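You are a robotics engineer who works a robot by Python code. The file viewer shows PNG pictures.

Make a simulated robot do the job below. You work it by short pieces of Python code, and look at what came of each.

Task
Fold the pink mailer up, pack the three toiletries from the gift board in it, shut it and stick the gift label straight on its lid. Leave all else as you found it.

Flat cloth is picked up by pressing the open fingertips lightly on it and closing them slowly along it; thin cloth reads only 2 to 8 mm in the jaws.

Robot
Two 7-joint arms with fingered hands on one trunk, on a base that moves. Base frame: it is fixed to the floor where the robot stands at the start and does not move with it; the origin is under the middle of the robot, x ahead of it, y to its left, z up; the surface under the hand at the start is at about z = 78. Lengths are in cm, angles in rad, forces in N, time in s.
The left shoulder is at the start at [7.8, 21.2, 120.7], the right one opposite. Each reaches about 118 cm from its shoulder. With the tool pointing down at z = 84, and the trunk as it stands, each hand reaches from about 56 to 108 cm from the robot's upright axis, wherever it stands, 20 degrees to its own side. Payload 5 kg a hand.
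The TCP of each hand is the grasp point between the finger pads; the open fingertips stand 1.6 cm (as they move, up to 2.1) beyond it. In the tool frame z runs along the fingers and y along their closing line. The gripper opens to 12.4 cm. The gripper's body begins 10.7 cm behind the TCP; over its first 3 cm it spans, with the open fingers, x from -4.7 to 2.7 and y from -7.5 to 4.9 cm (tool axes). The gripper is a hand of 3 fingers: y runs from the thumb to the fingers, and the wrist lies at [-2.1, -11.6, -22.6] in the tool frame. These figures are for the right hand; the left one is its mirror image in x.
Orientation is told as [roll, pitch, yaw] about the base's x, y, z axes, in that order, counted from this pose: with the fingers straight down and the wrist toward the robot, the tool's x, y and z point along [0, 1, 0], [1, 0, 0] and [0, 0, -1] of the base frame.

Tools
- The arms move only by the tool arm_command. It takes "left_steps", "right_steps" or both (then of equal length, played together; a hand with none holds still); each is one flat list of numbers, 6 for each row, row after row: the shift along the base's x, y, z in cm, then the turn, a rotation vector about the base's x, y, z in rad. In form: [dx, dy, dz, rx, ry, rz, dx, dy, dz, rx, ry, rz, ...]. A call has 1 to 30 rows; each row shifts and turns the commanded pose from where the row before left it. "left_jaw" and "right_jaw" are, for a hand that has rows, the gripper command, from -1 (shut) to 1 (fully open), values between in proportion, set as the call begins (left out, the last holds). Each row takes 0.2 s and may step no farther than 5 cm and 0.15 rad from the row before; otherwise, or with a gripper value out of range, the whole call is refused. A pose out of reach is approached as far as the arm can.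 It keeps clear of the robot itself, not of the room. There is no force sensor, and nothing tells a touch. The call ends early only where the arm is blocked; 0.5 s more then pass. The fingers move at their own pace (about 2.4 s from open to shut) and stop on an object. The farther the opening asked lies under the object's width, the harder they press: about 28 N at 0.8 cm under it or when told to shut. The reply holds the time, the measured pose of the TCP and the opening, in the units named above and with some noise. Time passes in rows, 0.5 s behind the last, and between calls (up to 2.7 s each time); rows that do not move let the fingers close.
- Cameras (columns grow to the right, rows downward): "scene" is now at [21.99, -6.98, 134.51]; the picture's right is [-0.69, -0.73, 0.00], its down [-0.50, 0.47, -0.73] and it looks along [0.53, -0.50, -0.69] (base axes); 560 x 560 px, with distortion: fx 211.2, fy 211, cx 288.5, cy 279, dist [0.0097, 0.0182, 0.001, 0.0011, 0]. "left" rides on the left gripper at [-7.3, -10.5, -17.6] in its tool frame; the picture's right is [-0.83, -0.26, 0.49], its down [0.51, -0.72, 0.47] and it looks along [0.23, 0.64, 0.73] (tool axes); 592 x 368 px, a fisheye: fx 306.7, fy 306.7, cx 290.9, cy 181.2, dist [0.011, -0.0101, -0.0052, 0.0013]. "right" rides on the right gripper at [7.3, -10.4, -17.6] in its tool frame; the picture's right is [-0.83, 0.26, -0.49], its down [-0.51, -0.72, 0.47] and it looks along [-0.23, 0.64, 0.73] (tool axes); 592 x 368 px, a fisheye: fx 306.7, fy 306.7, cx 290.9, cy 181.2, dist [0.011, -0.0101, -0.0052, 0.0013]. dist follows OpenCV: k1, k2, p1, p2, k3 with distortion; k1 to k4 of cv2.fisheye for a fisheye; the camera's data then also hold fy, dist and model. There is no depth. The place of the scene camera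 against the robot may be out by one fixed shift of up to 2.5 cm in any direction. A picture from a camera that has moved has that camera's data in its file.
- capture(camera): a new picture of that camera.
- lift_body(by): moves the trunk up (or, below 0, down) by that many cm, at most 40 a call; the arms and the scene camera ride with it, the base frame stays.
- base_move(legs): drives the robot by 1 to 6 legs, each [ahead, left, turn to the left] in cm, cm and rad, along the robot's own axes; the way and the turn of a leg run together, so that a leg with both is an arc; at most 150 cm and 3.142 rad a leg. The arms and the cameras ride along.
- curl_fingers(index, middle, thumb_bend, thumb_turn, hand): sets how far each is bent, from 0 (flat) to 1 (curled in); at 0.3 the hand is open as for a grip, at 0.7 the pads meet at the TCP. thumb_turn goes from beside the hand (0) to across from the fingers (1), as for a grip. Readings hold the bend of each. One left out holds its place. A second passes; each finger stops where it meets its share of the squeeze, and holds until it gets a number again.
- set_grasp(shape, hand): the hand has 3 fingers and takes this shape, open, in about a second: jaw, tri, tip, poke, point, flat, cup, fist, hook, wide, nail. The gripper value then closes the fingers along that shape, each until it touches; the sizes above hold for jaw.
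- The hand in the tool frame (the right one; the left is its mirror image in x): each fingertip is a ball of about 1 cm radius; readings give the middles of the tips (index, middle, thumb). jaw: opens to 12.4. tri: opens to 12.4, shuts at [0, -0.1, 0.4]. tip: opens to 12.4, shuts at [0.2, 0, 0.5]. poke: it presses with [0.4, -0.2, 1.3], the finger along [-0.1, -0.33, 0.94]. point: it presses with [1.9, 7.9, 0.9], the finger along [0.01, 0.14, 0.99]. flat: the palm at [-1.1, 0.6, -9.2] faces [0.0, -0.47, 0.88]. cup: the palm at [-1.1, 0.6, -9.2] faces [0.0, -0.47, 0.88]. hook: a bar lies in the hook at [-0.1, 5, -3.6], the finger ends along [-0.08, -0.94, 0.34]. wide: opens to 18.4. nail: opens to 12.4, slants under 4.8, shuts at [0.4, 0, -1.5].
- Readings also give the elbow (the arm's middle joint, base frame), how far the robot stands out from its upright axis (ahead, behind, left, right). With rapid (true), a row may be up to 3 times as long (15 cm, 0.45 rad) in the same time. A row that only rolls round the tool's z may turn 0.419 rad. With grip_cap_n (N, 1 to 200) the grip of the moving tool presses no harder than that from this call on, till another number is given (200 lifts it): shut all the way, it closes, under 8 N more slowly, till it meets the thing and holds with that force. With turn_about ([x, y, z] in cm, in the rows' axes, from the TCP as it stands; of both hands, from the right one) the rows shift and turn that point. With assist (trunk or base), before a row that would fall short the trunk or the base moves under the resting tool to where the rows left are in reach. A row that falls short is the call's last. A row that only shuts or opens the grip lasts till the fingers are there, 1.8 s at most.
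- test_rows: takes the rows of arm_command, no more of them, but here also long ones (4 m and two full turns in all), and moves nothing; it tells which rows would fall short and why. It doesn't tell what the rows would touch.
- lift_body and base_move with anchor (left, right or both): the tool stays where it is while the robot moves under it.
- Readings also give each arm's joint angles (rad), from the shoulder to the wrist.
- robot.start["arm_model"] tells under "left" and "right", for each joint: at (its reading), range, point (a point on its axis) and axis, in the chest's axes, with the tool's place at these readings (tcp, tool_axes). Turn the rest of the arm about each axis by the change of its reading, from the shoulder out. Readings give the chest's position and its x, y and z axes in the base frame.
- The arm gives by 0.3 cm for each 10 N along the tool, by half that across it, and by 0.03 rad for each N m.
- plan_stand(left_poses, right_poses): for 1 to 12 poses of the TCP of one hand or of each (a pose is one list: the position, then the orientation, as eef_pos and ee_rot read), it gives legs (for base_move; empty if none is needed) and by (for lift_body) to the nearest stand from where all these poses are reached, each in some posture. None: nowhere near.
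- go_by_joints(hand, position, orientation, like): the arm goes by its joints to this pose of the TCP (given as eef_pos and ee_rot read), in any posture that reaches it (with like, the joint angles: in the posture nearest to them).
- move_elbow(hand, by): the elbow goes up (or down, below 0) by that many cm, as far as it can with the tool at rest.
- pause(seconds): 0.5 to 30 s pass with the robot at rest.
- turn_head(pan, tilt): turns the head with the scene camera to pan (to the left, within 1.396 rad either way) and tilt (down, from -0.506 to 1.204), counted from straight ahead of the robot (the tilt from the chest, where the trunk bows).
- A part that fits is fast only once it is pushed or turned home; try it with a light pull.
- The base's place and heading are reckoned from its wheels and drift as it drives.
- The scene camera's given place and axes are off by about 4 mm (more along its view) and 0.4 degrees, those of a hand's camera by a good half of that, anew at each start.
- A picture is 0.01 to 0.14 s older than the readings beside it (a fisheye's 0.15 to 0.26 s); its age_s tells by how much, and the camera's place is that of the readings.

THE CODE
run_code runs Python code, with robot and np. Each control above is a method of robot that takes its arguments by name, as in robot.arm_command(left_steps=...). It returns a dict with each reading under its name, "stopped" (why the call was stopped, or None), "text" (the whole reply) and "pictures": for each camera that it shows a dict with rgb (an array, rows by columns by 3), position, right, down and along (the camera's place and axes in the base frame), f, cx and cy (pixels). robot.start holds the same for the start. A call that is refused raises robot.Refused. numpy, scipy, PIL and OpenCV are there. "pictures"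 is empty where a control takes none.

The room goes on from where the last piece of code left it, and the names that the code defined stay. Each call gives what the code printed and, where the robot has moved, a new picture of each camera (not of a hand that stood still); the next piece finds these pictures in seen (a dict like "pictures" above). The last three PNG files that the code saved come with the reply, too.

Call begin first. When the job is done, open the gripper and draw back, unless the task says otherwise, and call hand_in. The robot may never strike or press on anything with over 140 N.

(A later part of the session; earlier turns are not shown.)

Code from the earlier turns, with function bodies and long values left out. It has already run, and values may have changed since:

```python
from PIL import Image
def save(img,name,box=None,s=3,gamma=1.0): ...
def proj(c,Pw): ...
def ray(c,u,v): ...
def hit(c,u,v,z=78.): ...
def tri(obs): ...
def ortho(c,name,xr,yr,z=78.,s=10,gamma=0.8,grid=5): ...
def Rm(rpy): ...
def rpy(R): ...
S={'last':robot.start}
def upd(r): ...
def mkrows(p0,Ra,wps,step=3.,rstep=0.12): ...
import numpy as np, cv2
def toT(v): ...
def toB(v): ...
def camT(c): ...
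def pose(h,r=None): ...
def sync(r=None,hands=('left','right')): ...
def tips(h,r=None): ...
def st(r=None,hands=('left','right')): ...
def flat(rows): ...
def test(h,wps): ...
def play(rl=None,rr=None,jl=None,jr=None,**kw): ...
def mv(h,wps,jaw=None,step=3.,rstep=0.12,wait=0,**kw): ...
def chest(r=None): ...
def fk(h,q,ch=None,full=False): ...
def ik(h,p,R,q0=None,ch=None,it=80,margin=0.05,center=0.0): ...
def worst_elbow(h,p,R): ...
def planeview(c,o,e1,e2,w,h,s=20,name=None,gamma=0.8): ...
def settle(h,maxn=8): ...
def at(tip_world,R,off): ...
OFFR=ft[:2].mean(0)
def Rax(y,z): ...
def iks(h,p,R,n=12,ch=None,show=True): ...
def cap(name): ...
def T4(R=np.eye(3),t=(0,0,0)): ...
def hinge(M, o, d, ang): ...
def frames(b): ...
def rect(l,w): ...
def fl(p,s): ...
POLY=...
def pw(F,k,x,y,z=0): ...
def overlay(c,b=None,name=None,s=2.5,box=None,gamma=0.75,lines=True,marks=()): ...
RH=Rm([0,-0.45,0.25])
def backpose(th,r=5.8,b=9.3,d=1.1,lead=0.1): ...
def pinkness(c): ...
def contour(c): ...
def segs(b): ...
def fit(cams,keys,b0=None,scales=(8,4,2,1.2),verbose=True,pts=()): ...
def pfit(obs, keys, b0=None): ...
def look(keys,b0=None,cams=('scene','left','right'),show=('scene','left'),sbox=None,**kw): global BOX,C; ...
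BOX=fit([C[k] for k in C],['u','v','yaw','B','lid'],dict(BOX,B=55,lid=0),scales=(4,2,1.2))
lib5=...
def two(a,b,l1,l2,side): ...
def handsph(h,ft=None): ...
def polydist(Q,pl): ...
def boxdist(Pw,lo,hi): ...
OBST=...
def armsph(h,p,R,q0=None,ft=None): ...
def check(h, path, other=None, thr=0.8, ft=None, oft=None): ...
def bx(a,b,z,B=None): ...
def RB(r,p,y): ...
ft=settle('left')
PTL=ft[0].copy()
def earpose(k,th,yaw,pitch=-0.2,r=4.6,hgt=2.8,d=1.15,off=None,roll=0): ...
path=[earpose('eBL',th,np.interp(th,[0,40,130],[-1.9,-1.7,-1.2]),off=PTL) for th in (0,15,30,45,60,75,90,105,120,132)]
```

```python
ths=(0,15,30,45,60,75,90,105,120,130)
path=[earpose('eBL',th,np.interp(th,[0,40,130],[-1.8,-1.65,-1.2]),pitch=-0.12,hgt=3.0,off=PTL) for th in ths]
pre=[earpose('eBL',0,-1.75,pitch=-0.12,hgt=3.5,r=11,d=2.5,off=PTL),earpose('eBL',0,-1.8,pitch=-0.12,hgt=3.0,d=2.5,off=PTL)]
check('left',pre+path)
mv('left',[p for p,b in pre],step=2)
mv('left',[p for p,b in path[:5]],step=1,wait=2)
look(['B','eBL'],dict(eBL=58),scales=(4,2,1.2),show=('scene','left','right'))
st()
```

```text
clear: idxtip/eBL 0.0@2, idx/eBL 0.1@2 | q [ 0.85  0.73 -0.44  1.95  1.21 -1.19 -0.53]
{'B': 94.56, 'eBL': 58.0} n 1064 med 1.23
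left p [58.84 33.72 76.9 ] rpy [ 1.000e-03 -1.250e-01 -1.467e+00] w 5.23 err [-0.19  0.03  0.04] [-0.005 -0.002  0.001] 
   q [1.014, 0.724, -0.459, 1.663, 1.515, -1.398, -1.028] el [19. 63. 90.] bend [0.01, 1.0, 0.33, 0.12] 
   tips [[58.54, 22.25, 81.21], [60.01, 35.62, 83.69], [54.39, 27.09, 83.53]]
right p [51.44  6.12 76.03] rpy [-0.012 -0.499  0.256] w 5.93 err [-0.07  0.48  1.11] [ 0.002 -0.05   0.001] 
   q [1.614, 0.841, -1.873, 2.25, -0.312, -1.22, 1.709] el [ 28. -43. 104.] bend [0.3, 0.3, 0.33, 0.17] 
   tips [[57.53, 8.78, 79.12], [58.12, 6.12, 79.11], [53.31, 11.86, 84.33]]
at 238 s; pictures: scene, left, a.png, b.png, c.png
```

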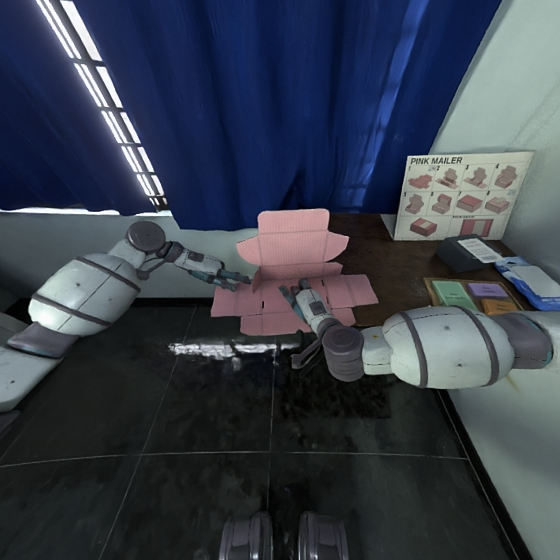

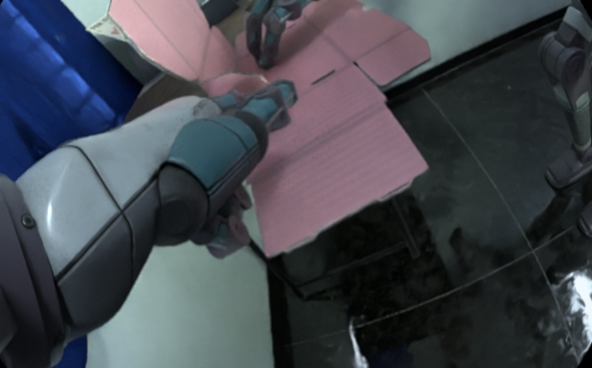

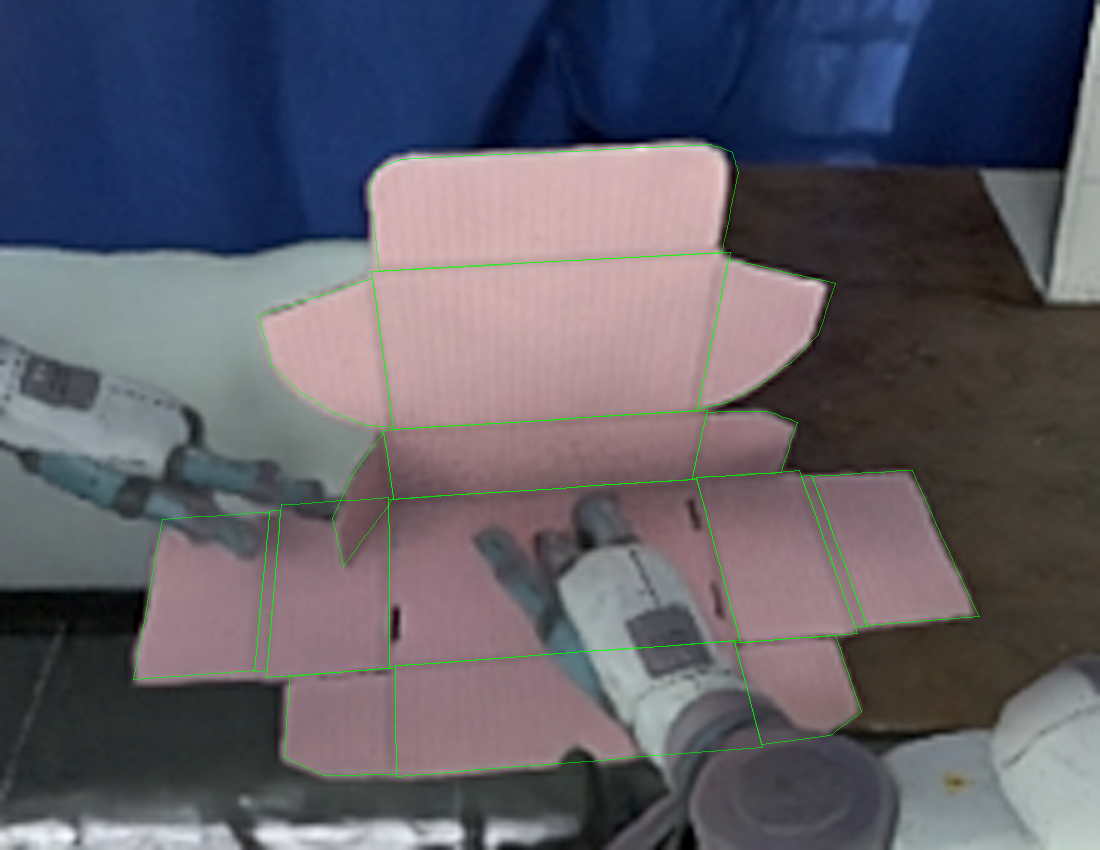

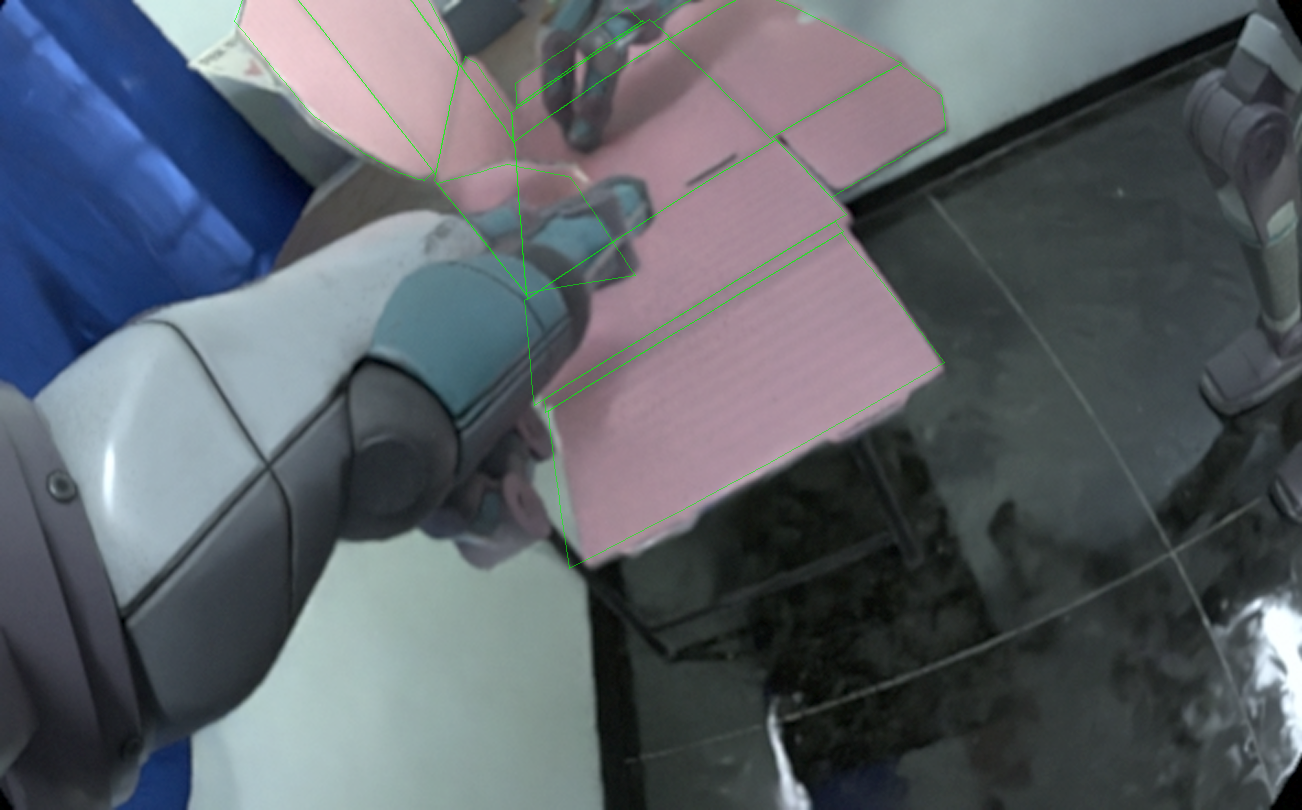

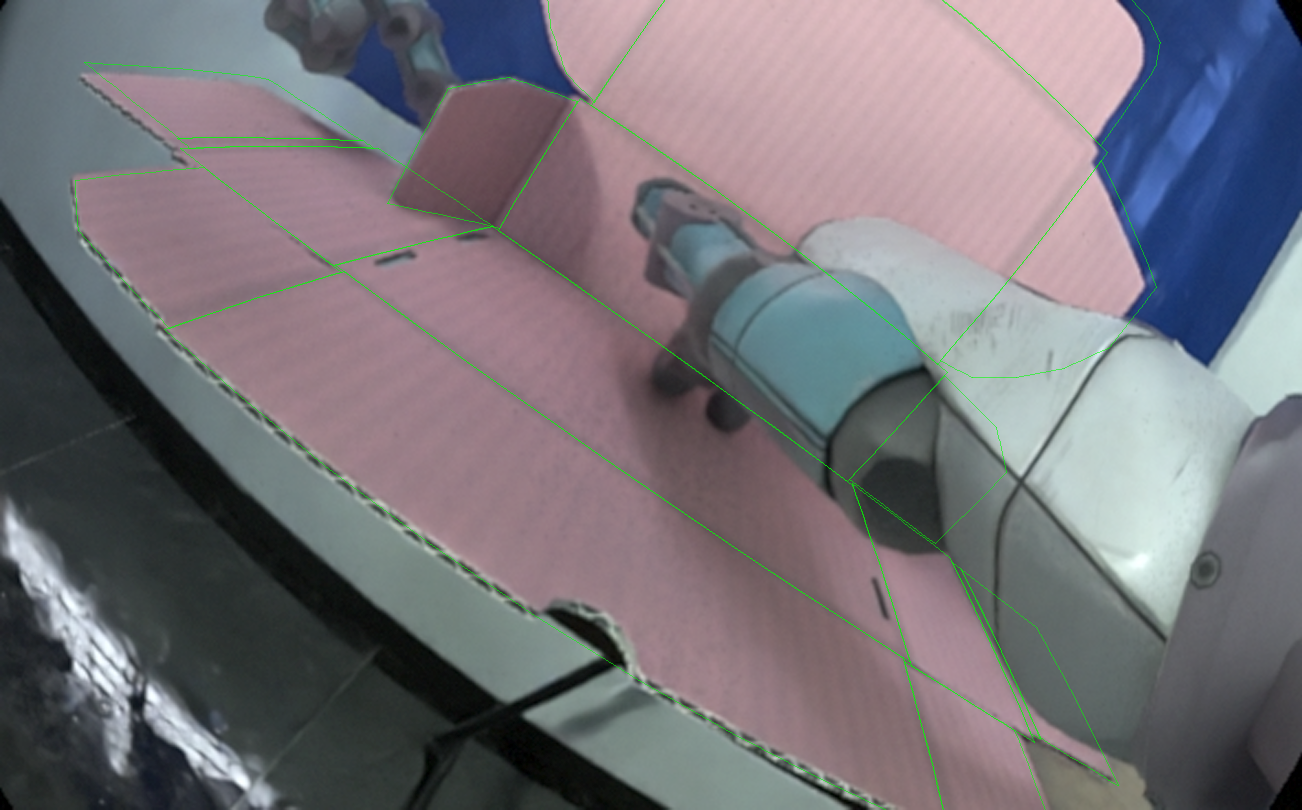

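```python
mv('left',[p for p,b in path[5:]],step=1,wait=3)
look(['B','eBL'],dict(B=90,eBL=128),scales=(4,2,1.2),show=('right',)); Image.open('a.png').save('c.png')
mv('left',[p for p,b in path[8:3:-1]],step=1.5,wait=3)
look(['B','eBL'],dict(B=88,eBL=92),scales=(4,2,1.2),show=('scene','right'))
```

```text
{'B': 83.26, 'eBL': 100.34} n 1297 med 1.33
{'B': 83.44, 'eBL': 84.69} n 1022 med 1.03
at 244 s; pictures: scene, c.png, a.png, b.png
```

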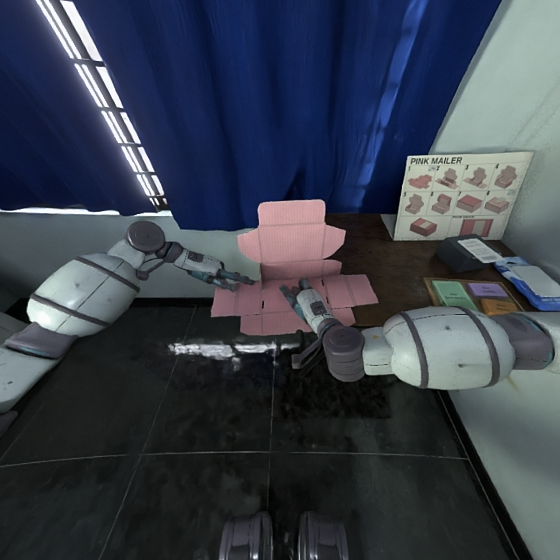

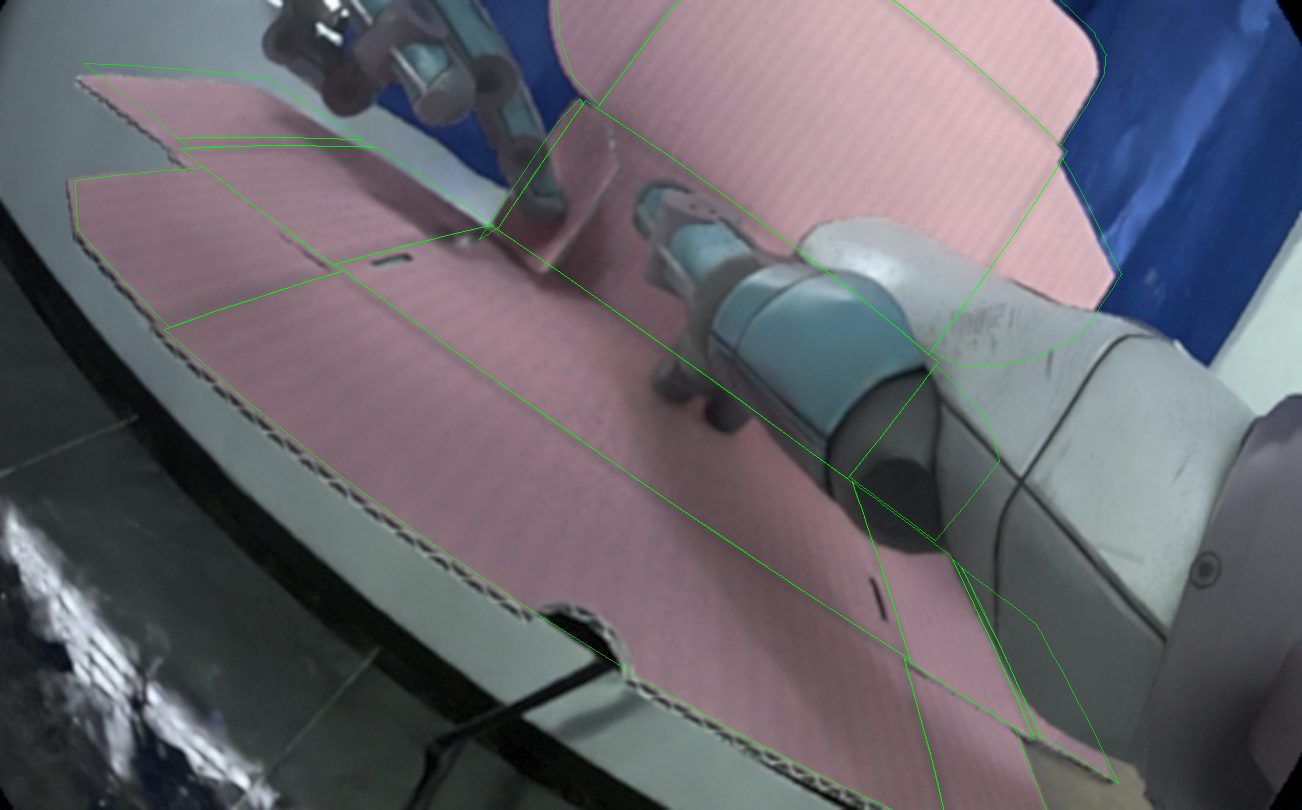

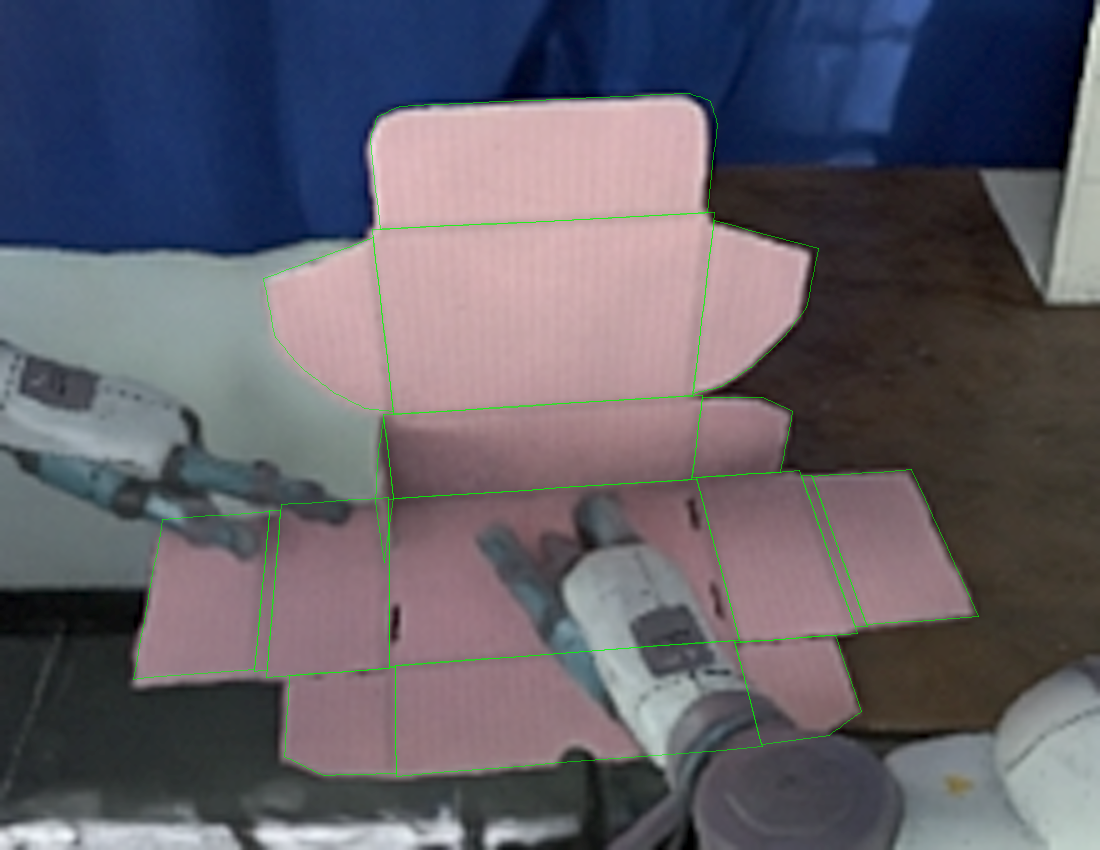

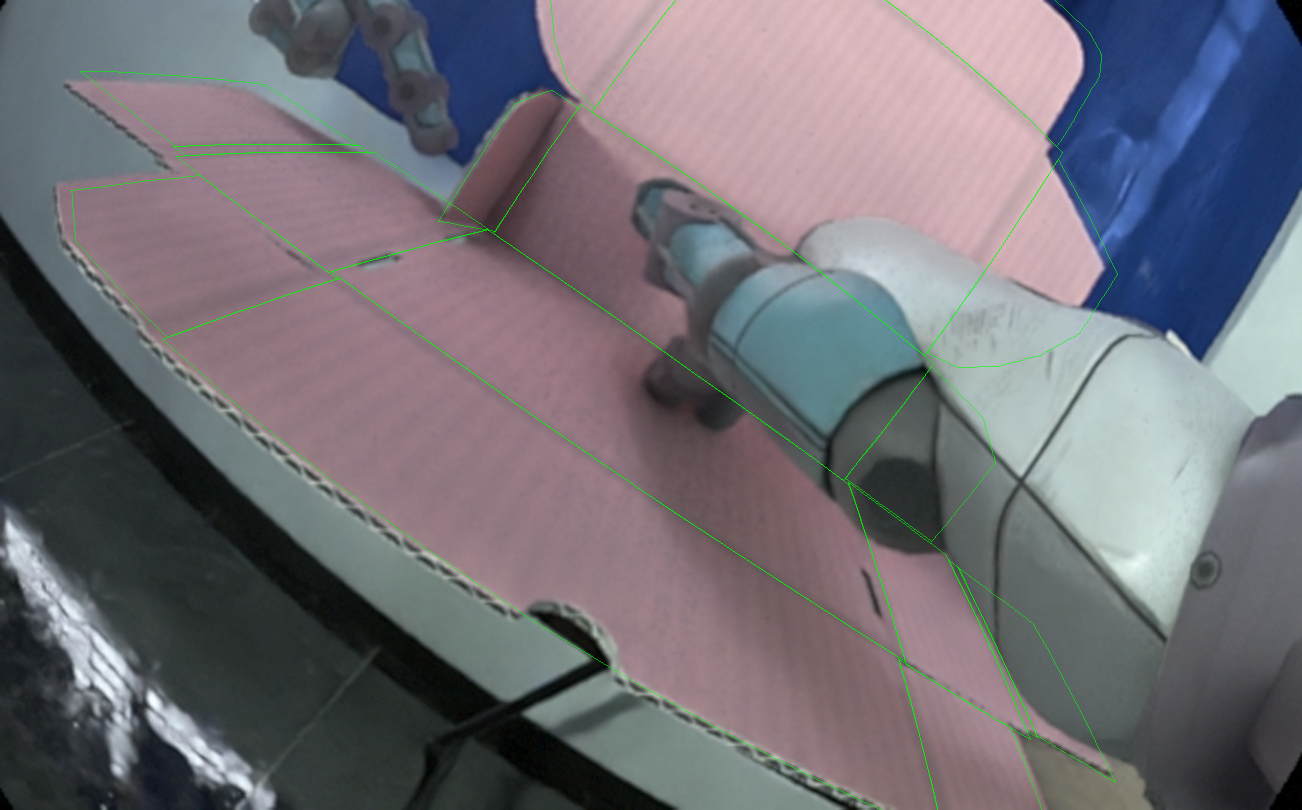

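```python
BOX.update(B=84,eBL=85)
mv('left',[at(bx(2,22,6),RB(0,-0.12,-1.55),PTL),at(bx(0,30,14),RB(0,-0.1,-1.3),PTL)],step=2.5)
mv('right',[at([57.5,7,81],RH,OFFR),at([52,-2,88],RH,OFFR),at([52,-16,92],Rm([0,-0.2,0.8]),OFFR)],step=2.5)
upd(robot.set_grasp(shape='jaw',hand='left')); mv('left',[],jaw=-1,wait=10,grip_cap_n=200)
upd(robot.set_grasp(shape='flat',hand='right')); settle('right')
upd(robot.curl_fingers(middle=1.0,hand='right')); settle('right'); ft=settle('right'); print(ft); PTR=ft[0].copy()
print(settle('left'))
look(['u','v','yaw','B','eBL'],scales=(4,2,1.2),show=('scene','right'))
st()
```

```text
!! ['right hand out of reach, approached as far as the arm can: row 8 (row 8: joint 4 at its end (1 is at the shoulder); short by 1.2 cm and 0.0 rad)']
[[ 1.66 11.91 -3.01]
 [-1.36 -0.77 -7.05]
 [ 5.06  6.98 -5.83]]
[[-0.97  0.51  0.51]
 [ 1.54  0.1   0.29]
 [ 0.02 -0.45  0.21]]
{'u': 55.57, 'v': 8.58, 'yaw': 0.075, 'B': 83.13, 'eBL': 90.07} n 1111 med 0.58
left p [51.06 49.44 87.98] rpy [-0.005 -0.104 -1.222] w 0.01 err [-0.26 -0.02  0.07] [-0.005  0.003 -0.005] 
   q [0.745, 1.1, -0.131, 1.887, 1.73, -1.323, -0.866] el [  7.  75. 100.] bend [0.71, 0.72, 0.72, 1.0] 
   tips [[50.34, 48.58, 87.53], [52.55, 49.84, 87.69], [50.93, 49.85, 87.72]]
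right p [45.94 -2.41 84.78] rpy [-0.003 -0.449  0.248] w 5.16 err [-0.03 -0.02  0.03] [0.002 0.001 0.002] 
   q [1.724, 1.134, -1.861, 2.51, -0.173, -1.159, 1.609] el [ 19. -52. 112.] bend [0.0, 1.0, 0.34, 0.16] 
   tips [[54.67, 1.52, 92.66], [42.63, -4.63, 90.8], [48.35, 3.44, 93.05]]
at 269 s; pictures: scene, right, left, a.png, b.png
```

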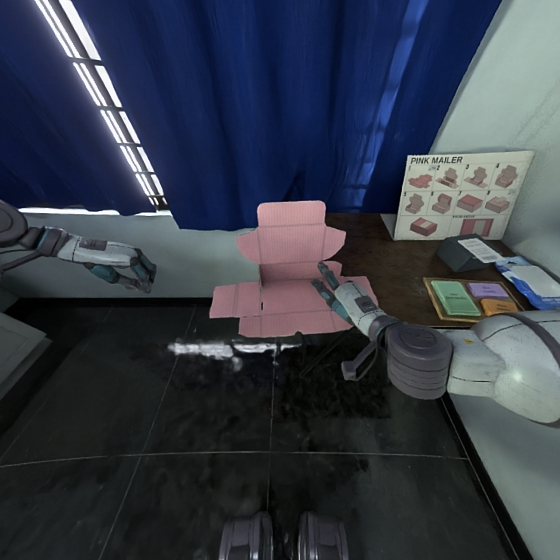

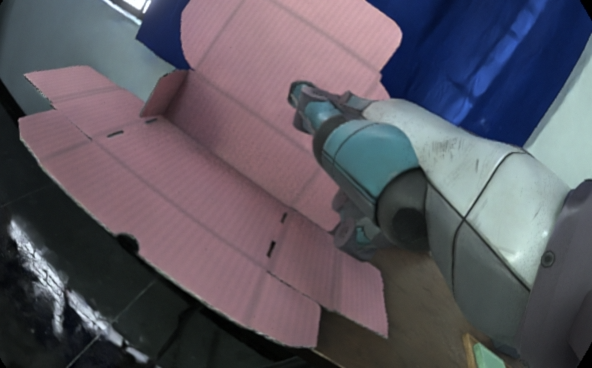

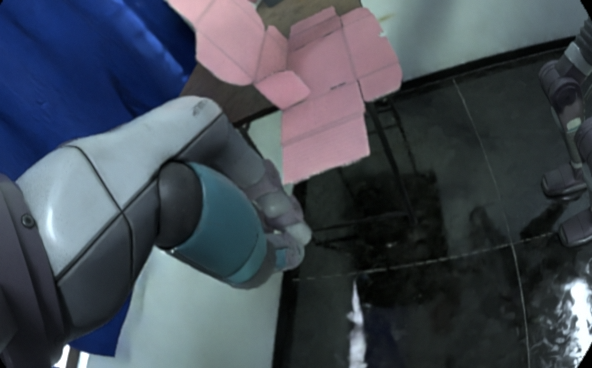

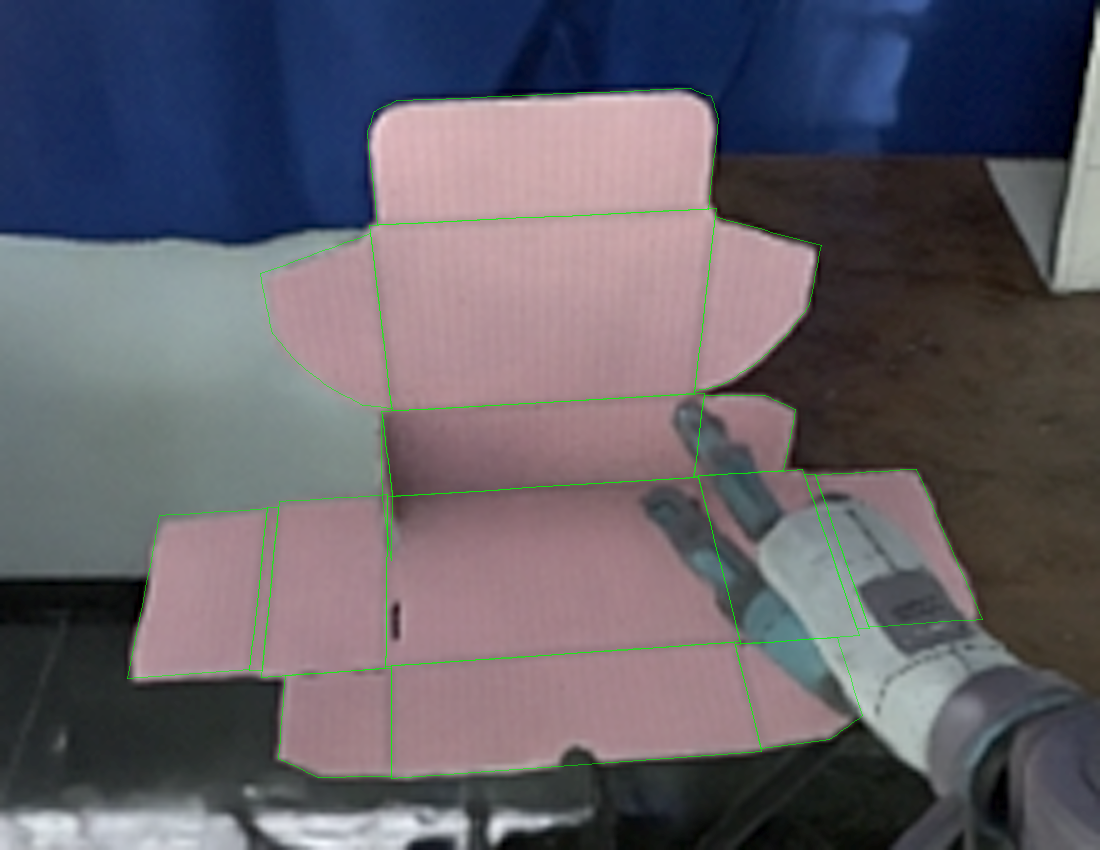

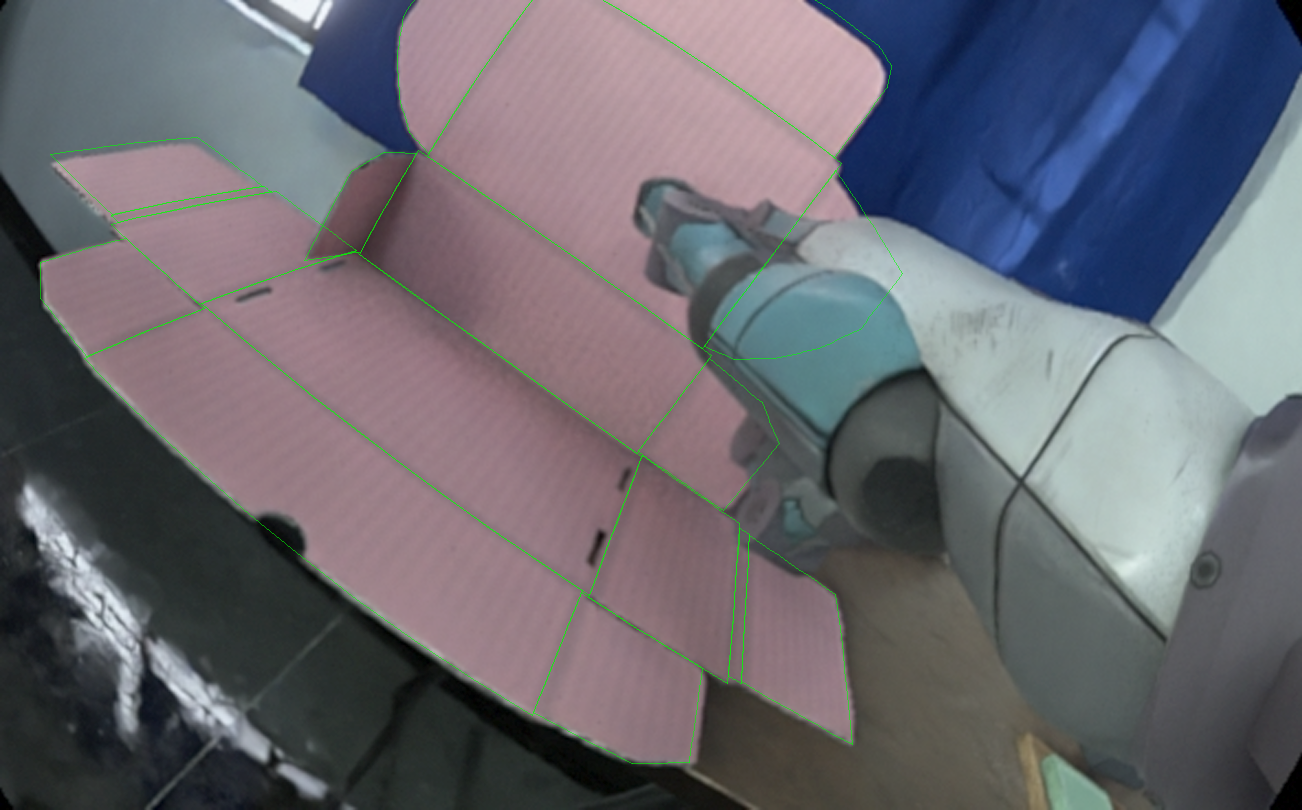

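```python
mv('right',[at([56,-14,94],Rm([0,-0.2,0.8]),PTR)],step=2.5)
upd(robot.base_move(legs=[[-10,0,0]])); sync(); st()
mv('right',[at(bx(6,-26,10),RB(0,-0.12,1.45),PTR)],step=3,wait=1)
look(['u','v','yaw','B','eBL'],scales=(4,2,1.2),show=('scene','right'))
HL=np.array([0.2,0.1,0.4])
def holdL(a,b,z,yaw=-1.3,pitch=-0.1,roll=0): return at(bx(a,b,z),RB(roll,pitch,yaw),HL)
check('left',[(holdL(0,24,14),BOX),(holdL(1,8,14),BOX),(holdL(1,1,12),BOX),(holdL(1,1,1.2),BOX),(holdL(1,1,1.2),dict(BOX,F=128))])
ths=(0,15,30,45,60,75,90,105,120,132)
path=[earpose('eBR',th,np.interp(th,[0,40,130],[1.75,1.6,1.2]),pitch=-0.1,hgt=3.0,off=PTR) for th in ths]
pre=[earpose('eBR',0,1.7,pitch=-0.1,hgt=3.5,r=11,d=2.5,off=PTR),earpose('eBR',0,1.75,pitch=-0.1,hgt=3.0,d=2.5,off=PTR)]
check('right',pre+path,other=holdL(1,1,1.2))
print(worst_elbow('right',*pre[0][0]))
st()
```

```text
left p [41.19 49.61 88.16] rpy [-0.005 -0.104 -1.22 ] w 0.01 err [0. 0. 0.] [0. 0. 0.] 
   q [0.744, 1.1, -0.131, 1.888, 1.73, -1.323, -0.864] el [ -3.  75. 100.] bend [0.71, 0.72, 0.72, 1.0] 
   tips [[40.47, 48.75, 87.71], [42.68, 50.02, 87.87], [41.06, 50.02, 87.9]]
right p [ 39.42 -23.01  88.56] rpy [ 0.004 -0.202  0.807] w 5.16 err [0. 0. 0.] [0. 0. 0.] 
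   q [2.138, 1.538, -1.918, 2.121, 1.744, -0.506, -0.428] el [ -7. -57. 120.] bend [0.0, 1.0, 0.34, 0.16] 
   tips [[45.88, -13.88, 93.9], [38.92, -25.54, 95.31], [39.7, -15.44, 95.69]]
{'u': 55.66, 'v': 8.58, 'yaw': 0.083, 'B': 82.58, 'eBL': 91.05} n 819 med 0.58
  clear: idxtip/base 0.0@3, midtip/base 0.2@3, thbtip/base 0.2@3, idxtip/table 0.2@3, thb/F 0.3@4, midtip/table 0.4@3, thbtip/table 0.4@3 | q [ 1.27  0.43 -0.77  1.62  1.15 -1.21 -0.47]
  ik? 0 2.7
  ik? 1 1.4
  clear: idxtip/eBR 0.0@5, idx/eBR -0.0@2 | q [ 1.99  0.9  -1.9   1.48  2.28 -0.69 -1.15]
(np.float64(-23.1), np.float64(94.5))
left p [41.01 49.66 88.24] rpy [-0.005 -0.104 -1.22 ] w 0.01 err [-0.18  0.05  0.08] [0. 0. 0.] 
   q [0.75, 1.103, -0.127, 1.892, 1.733, -1.325, -0.86] el [ -3.  76. 100.] bend [0.71, 0.72, 0.72, 1.0] 
   tips [[40.29, 48.8, 87.79], [42.5, 50.07, 87.95], [40.88, 50.07, 87.98]]
right p [ 64.54 -28.18  83.72] rpy [ 0.002 -0.119  1.524] w 5.16 err [-0.1   0.24  0.03] [-0.001  0.002 -0.001] 
   q [1.967, 0.812, -1.735, 0.885, 2.459, -1.314, -1.667] el [ 23. -42. 116.] bend [0.0, 1.0, 0.34, 0.16] 
   tips [[63.42, -16.65, 88.13], [65.83, -29.85, 90.63], [59.78, -21.72, 90.35]]
at 275 s; pictures: scene, right, left, a.png, b.png
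```

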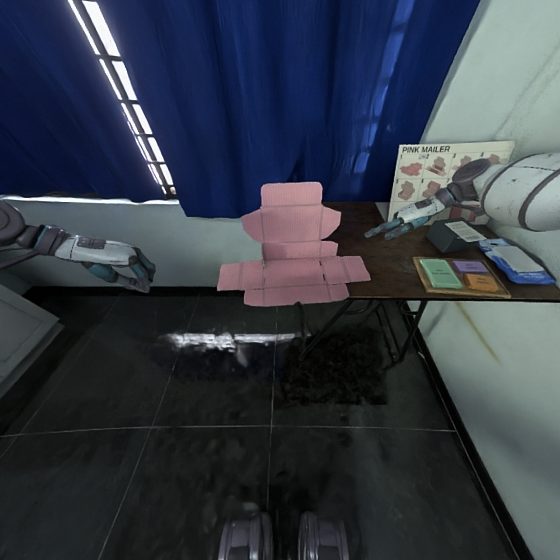

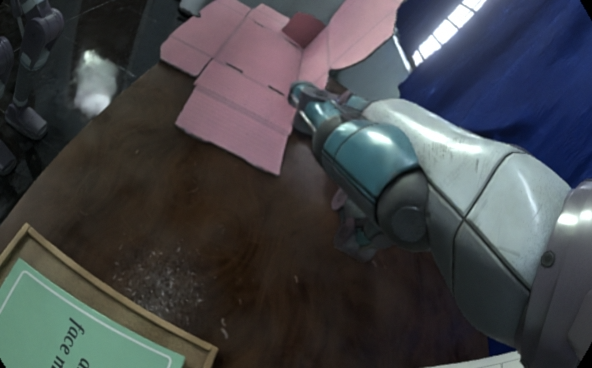

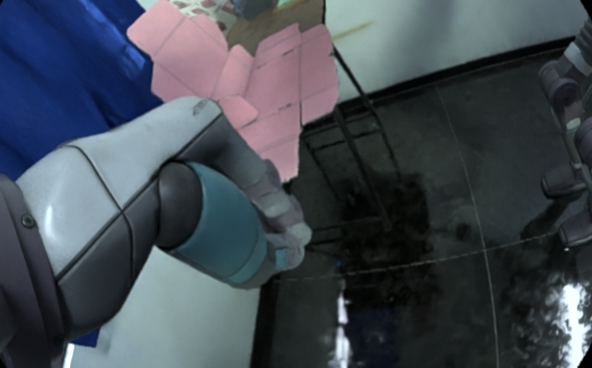

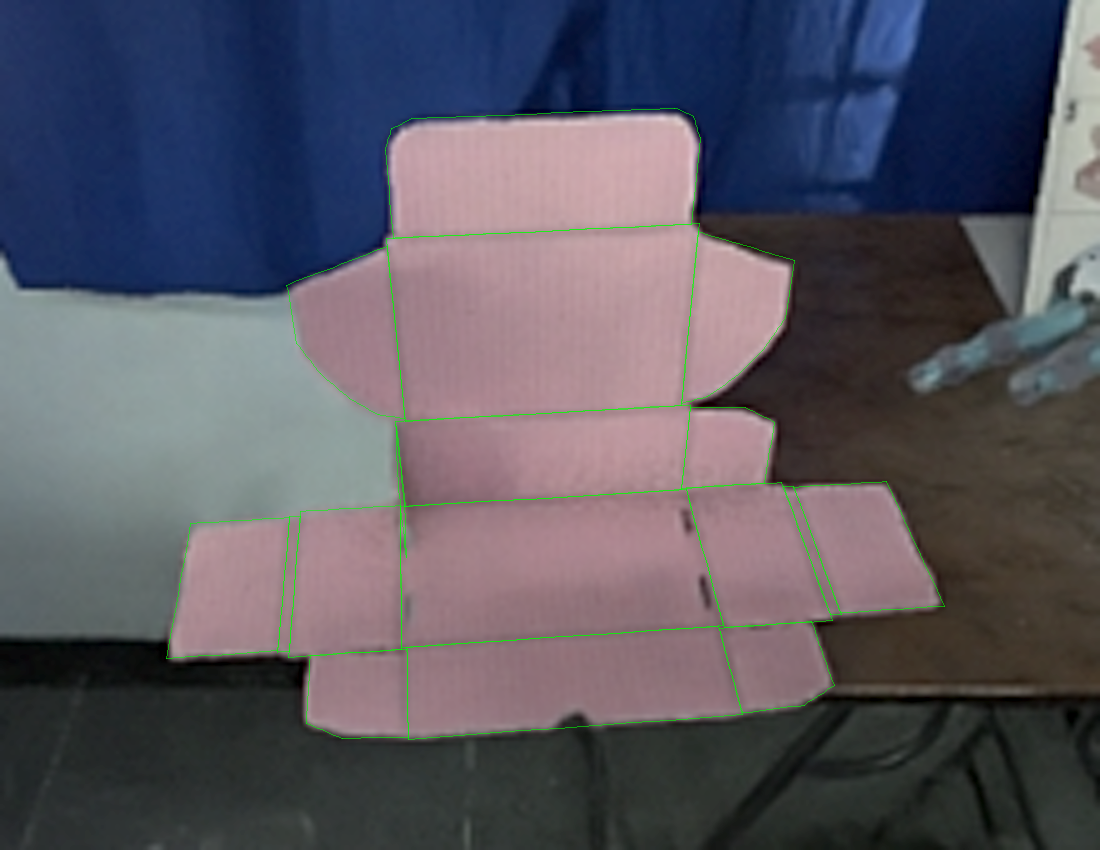

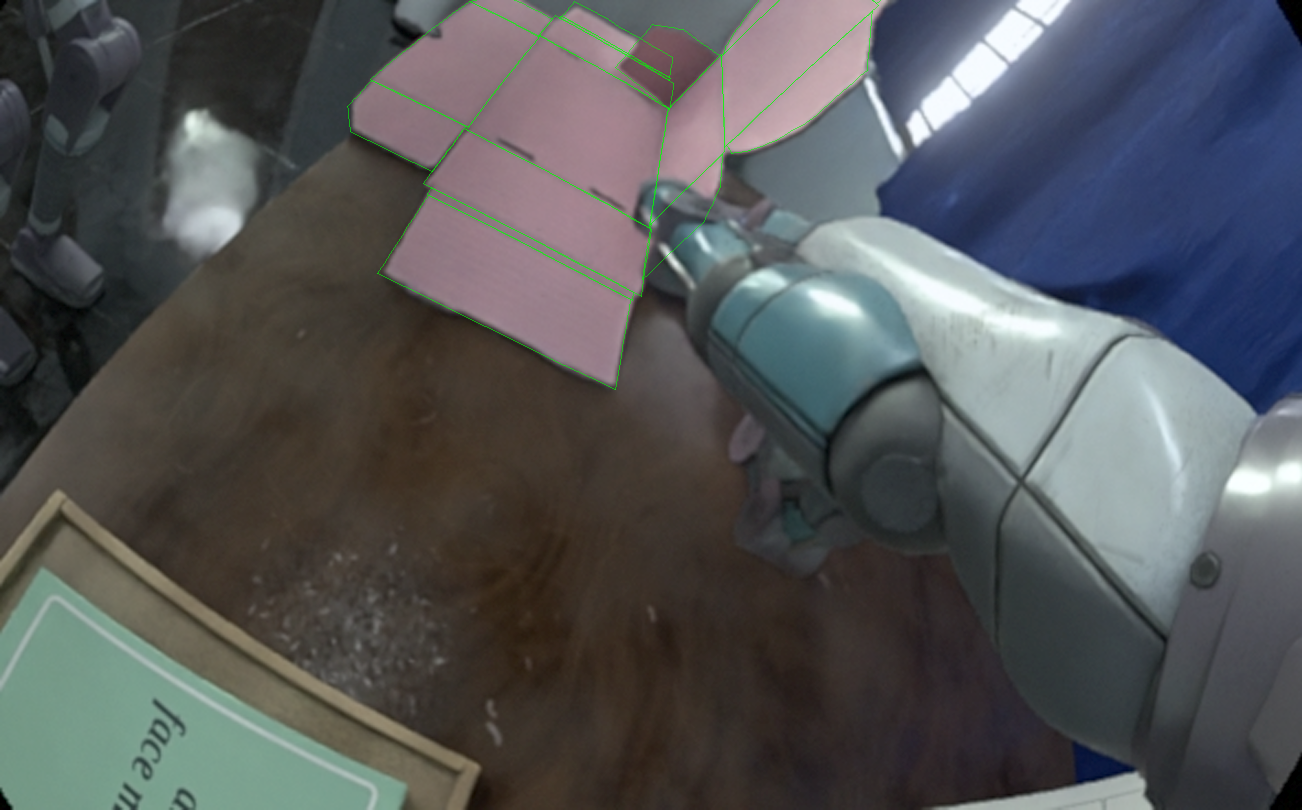

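```python
mv('left',[holdL(0,24,14),holdL(1.5,8,14),holdL(1.5,1,10),holdL(1.5,1,2.2)],step=3)
mv('left',[holdL(1.5,1,0.3)],step=0.5,wait=1)
st(hands=['left'])
path=[earpose('eBR',th,np.interp(th,[0,40,130],[1.58,1.5,1.15]),pitch=-0.08,hgt=3.0,off=PTR) for th in ths]
pre=[earpose('eBR',0,1.45,pitch=-0.08,hgt=4,r=9.5,d=2.6,off=PTR),earpose('eBR',0,1.52,pitch=-0.08,hgt=3.0,d=2.6,off=PTR)]
check('right',pre+path)
test('right',[p for p,b in pre+path])
```

```text
left p [56.72  9.85 79.85] rpy [ 0.005 -0.099 -1.215] w 0.01 err [-0.12  0.08  1.06] [ 0.003 -0.004  0.002] 
   q [1.257, 0.408, -0.728, 1.602, 1.126, -1.243, -0.49] el [20. 50. 89.] bend [0.71, 0.72, 0.73, 1.0] 
   tips [[56.01, 8.99, 79.39], [58.21, 10.26, 79.58], [56.59, 10.25, 79.6]]
  clear: idx/eBR -0.3@2, idxtip/eBR 0.0@3 | q [ 2.02  0.9  -1.93  1.52  2.23 -0.64 -1.05]
every row is in reach
right fingertips at the last pose, as now bent (base frame): [[57.6, -14.3, 81.6], [52.9, -26.8, 84.6], [51.8, -16.7, 84.0]]
at 281 s; pictures: scene, left
```

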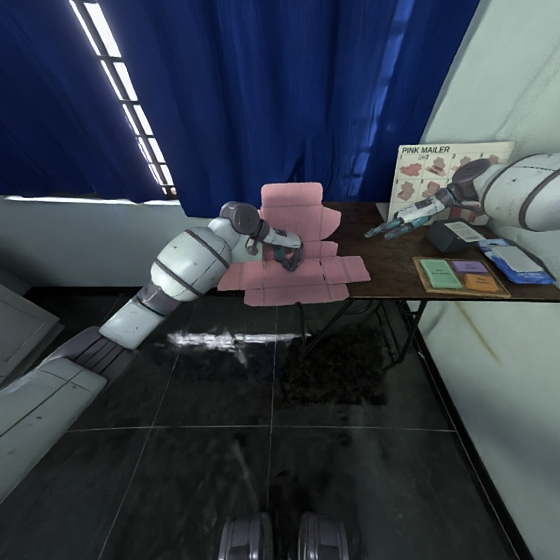

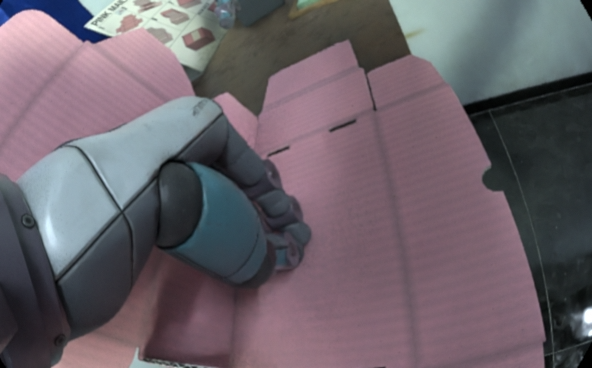

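```python
mv('left',[holdL(1.5,1,0.6)],step=0.5)
mv('right',[p for p,b in pre],step=2)
mv('right',[p for p,b in path],step=1,wait=3)
look([],show=('left',)); Image.open('a.png').save('c.png'); st()
mv('right',[p for p,b in path[8:3:-1]],step=1.5,wait=2)
look(['u','v','yaw','B','eBR'],dict(eBR=90),scales=(4,2,1.2),show=('scene','right'))
```

```text
left p [56.71  9.79 79.83] rpy [ 0.003 -0.096 -1.214] w 0.01 err [-0.12  0.03  0.74] [ 0.005 -0.001  0.003] 
   q [1.246, 0.407, -0.731, 1.593, 1.124, -1.236, -0.497] el [20. 49. 89.] bend [0.71, 0.72, 0.73, 1.0] 
   tips [[56.0, 8.93, 79.37], [58.2, 10.21, 79.56], [56.5, 10.11, 79.58]]
right p [ 57.07 -10.99  77.62] rpy [-0.004 -0.082  1.234] w 5.13 err [ 0.04 -0.15 -0.04] [ 0.001 -0.004  0.001] 
   q [1.998, 0.904, -1.92, 1.515, 2.227, -0.641, -1.065] el [ 20. -45. 117.] bend [0.0, 1.0, 0.34, 0.16] 
   tips [[59.37, 0.46, 81.38], [57.88, -12.7, 84.59], [54.41, -3.19, 83.98]]
{'u': 55.74, 'v': 8.32, 'yaw': 0.075, 'B': 79.93, 'eBR': 87.18} n 1096 med 0.8
at 291 s; pictures: scene, right, c.png, a.png, b.png
```

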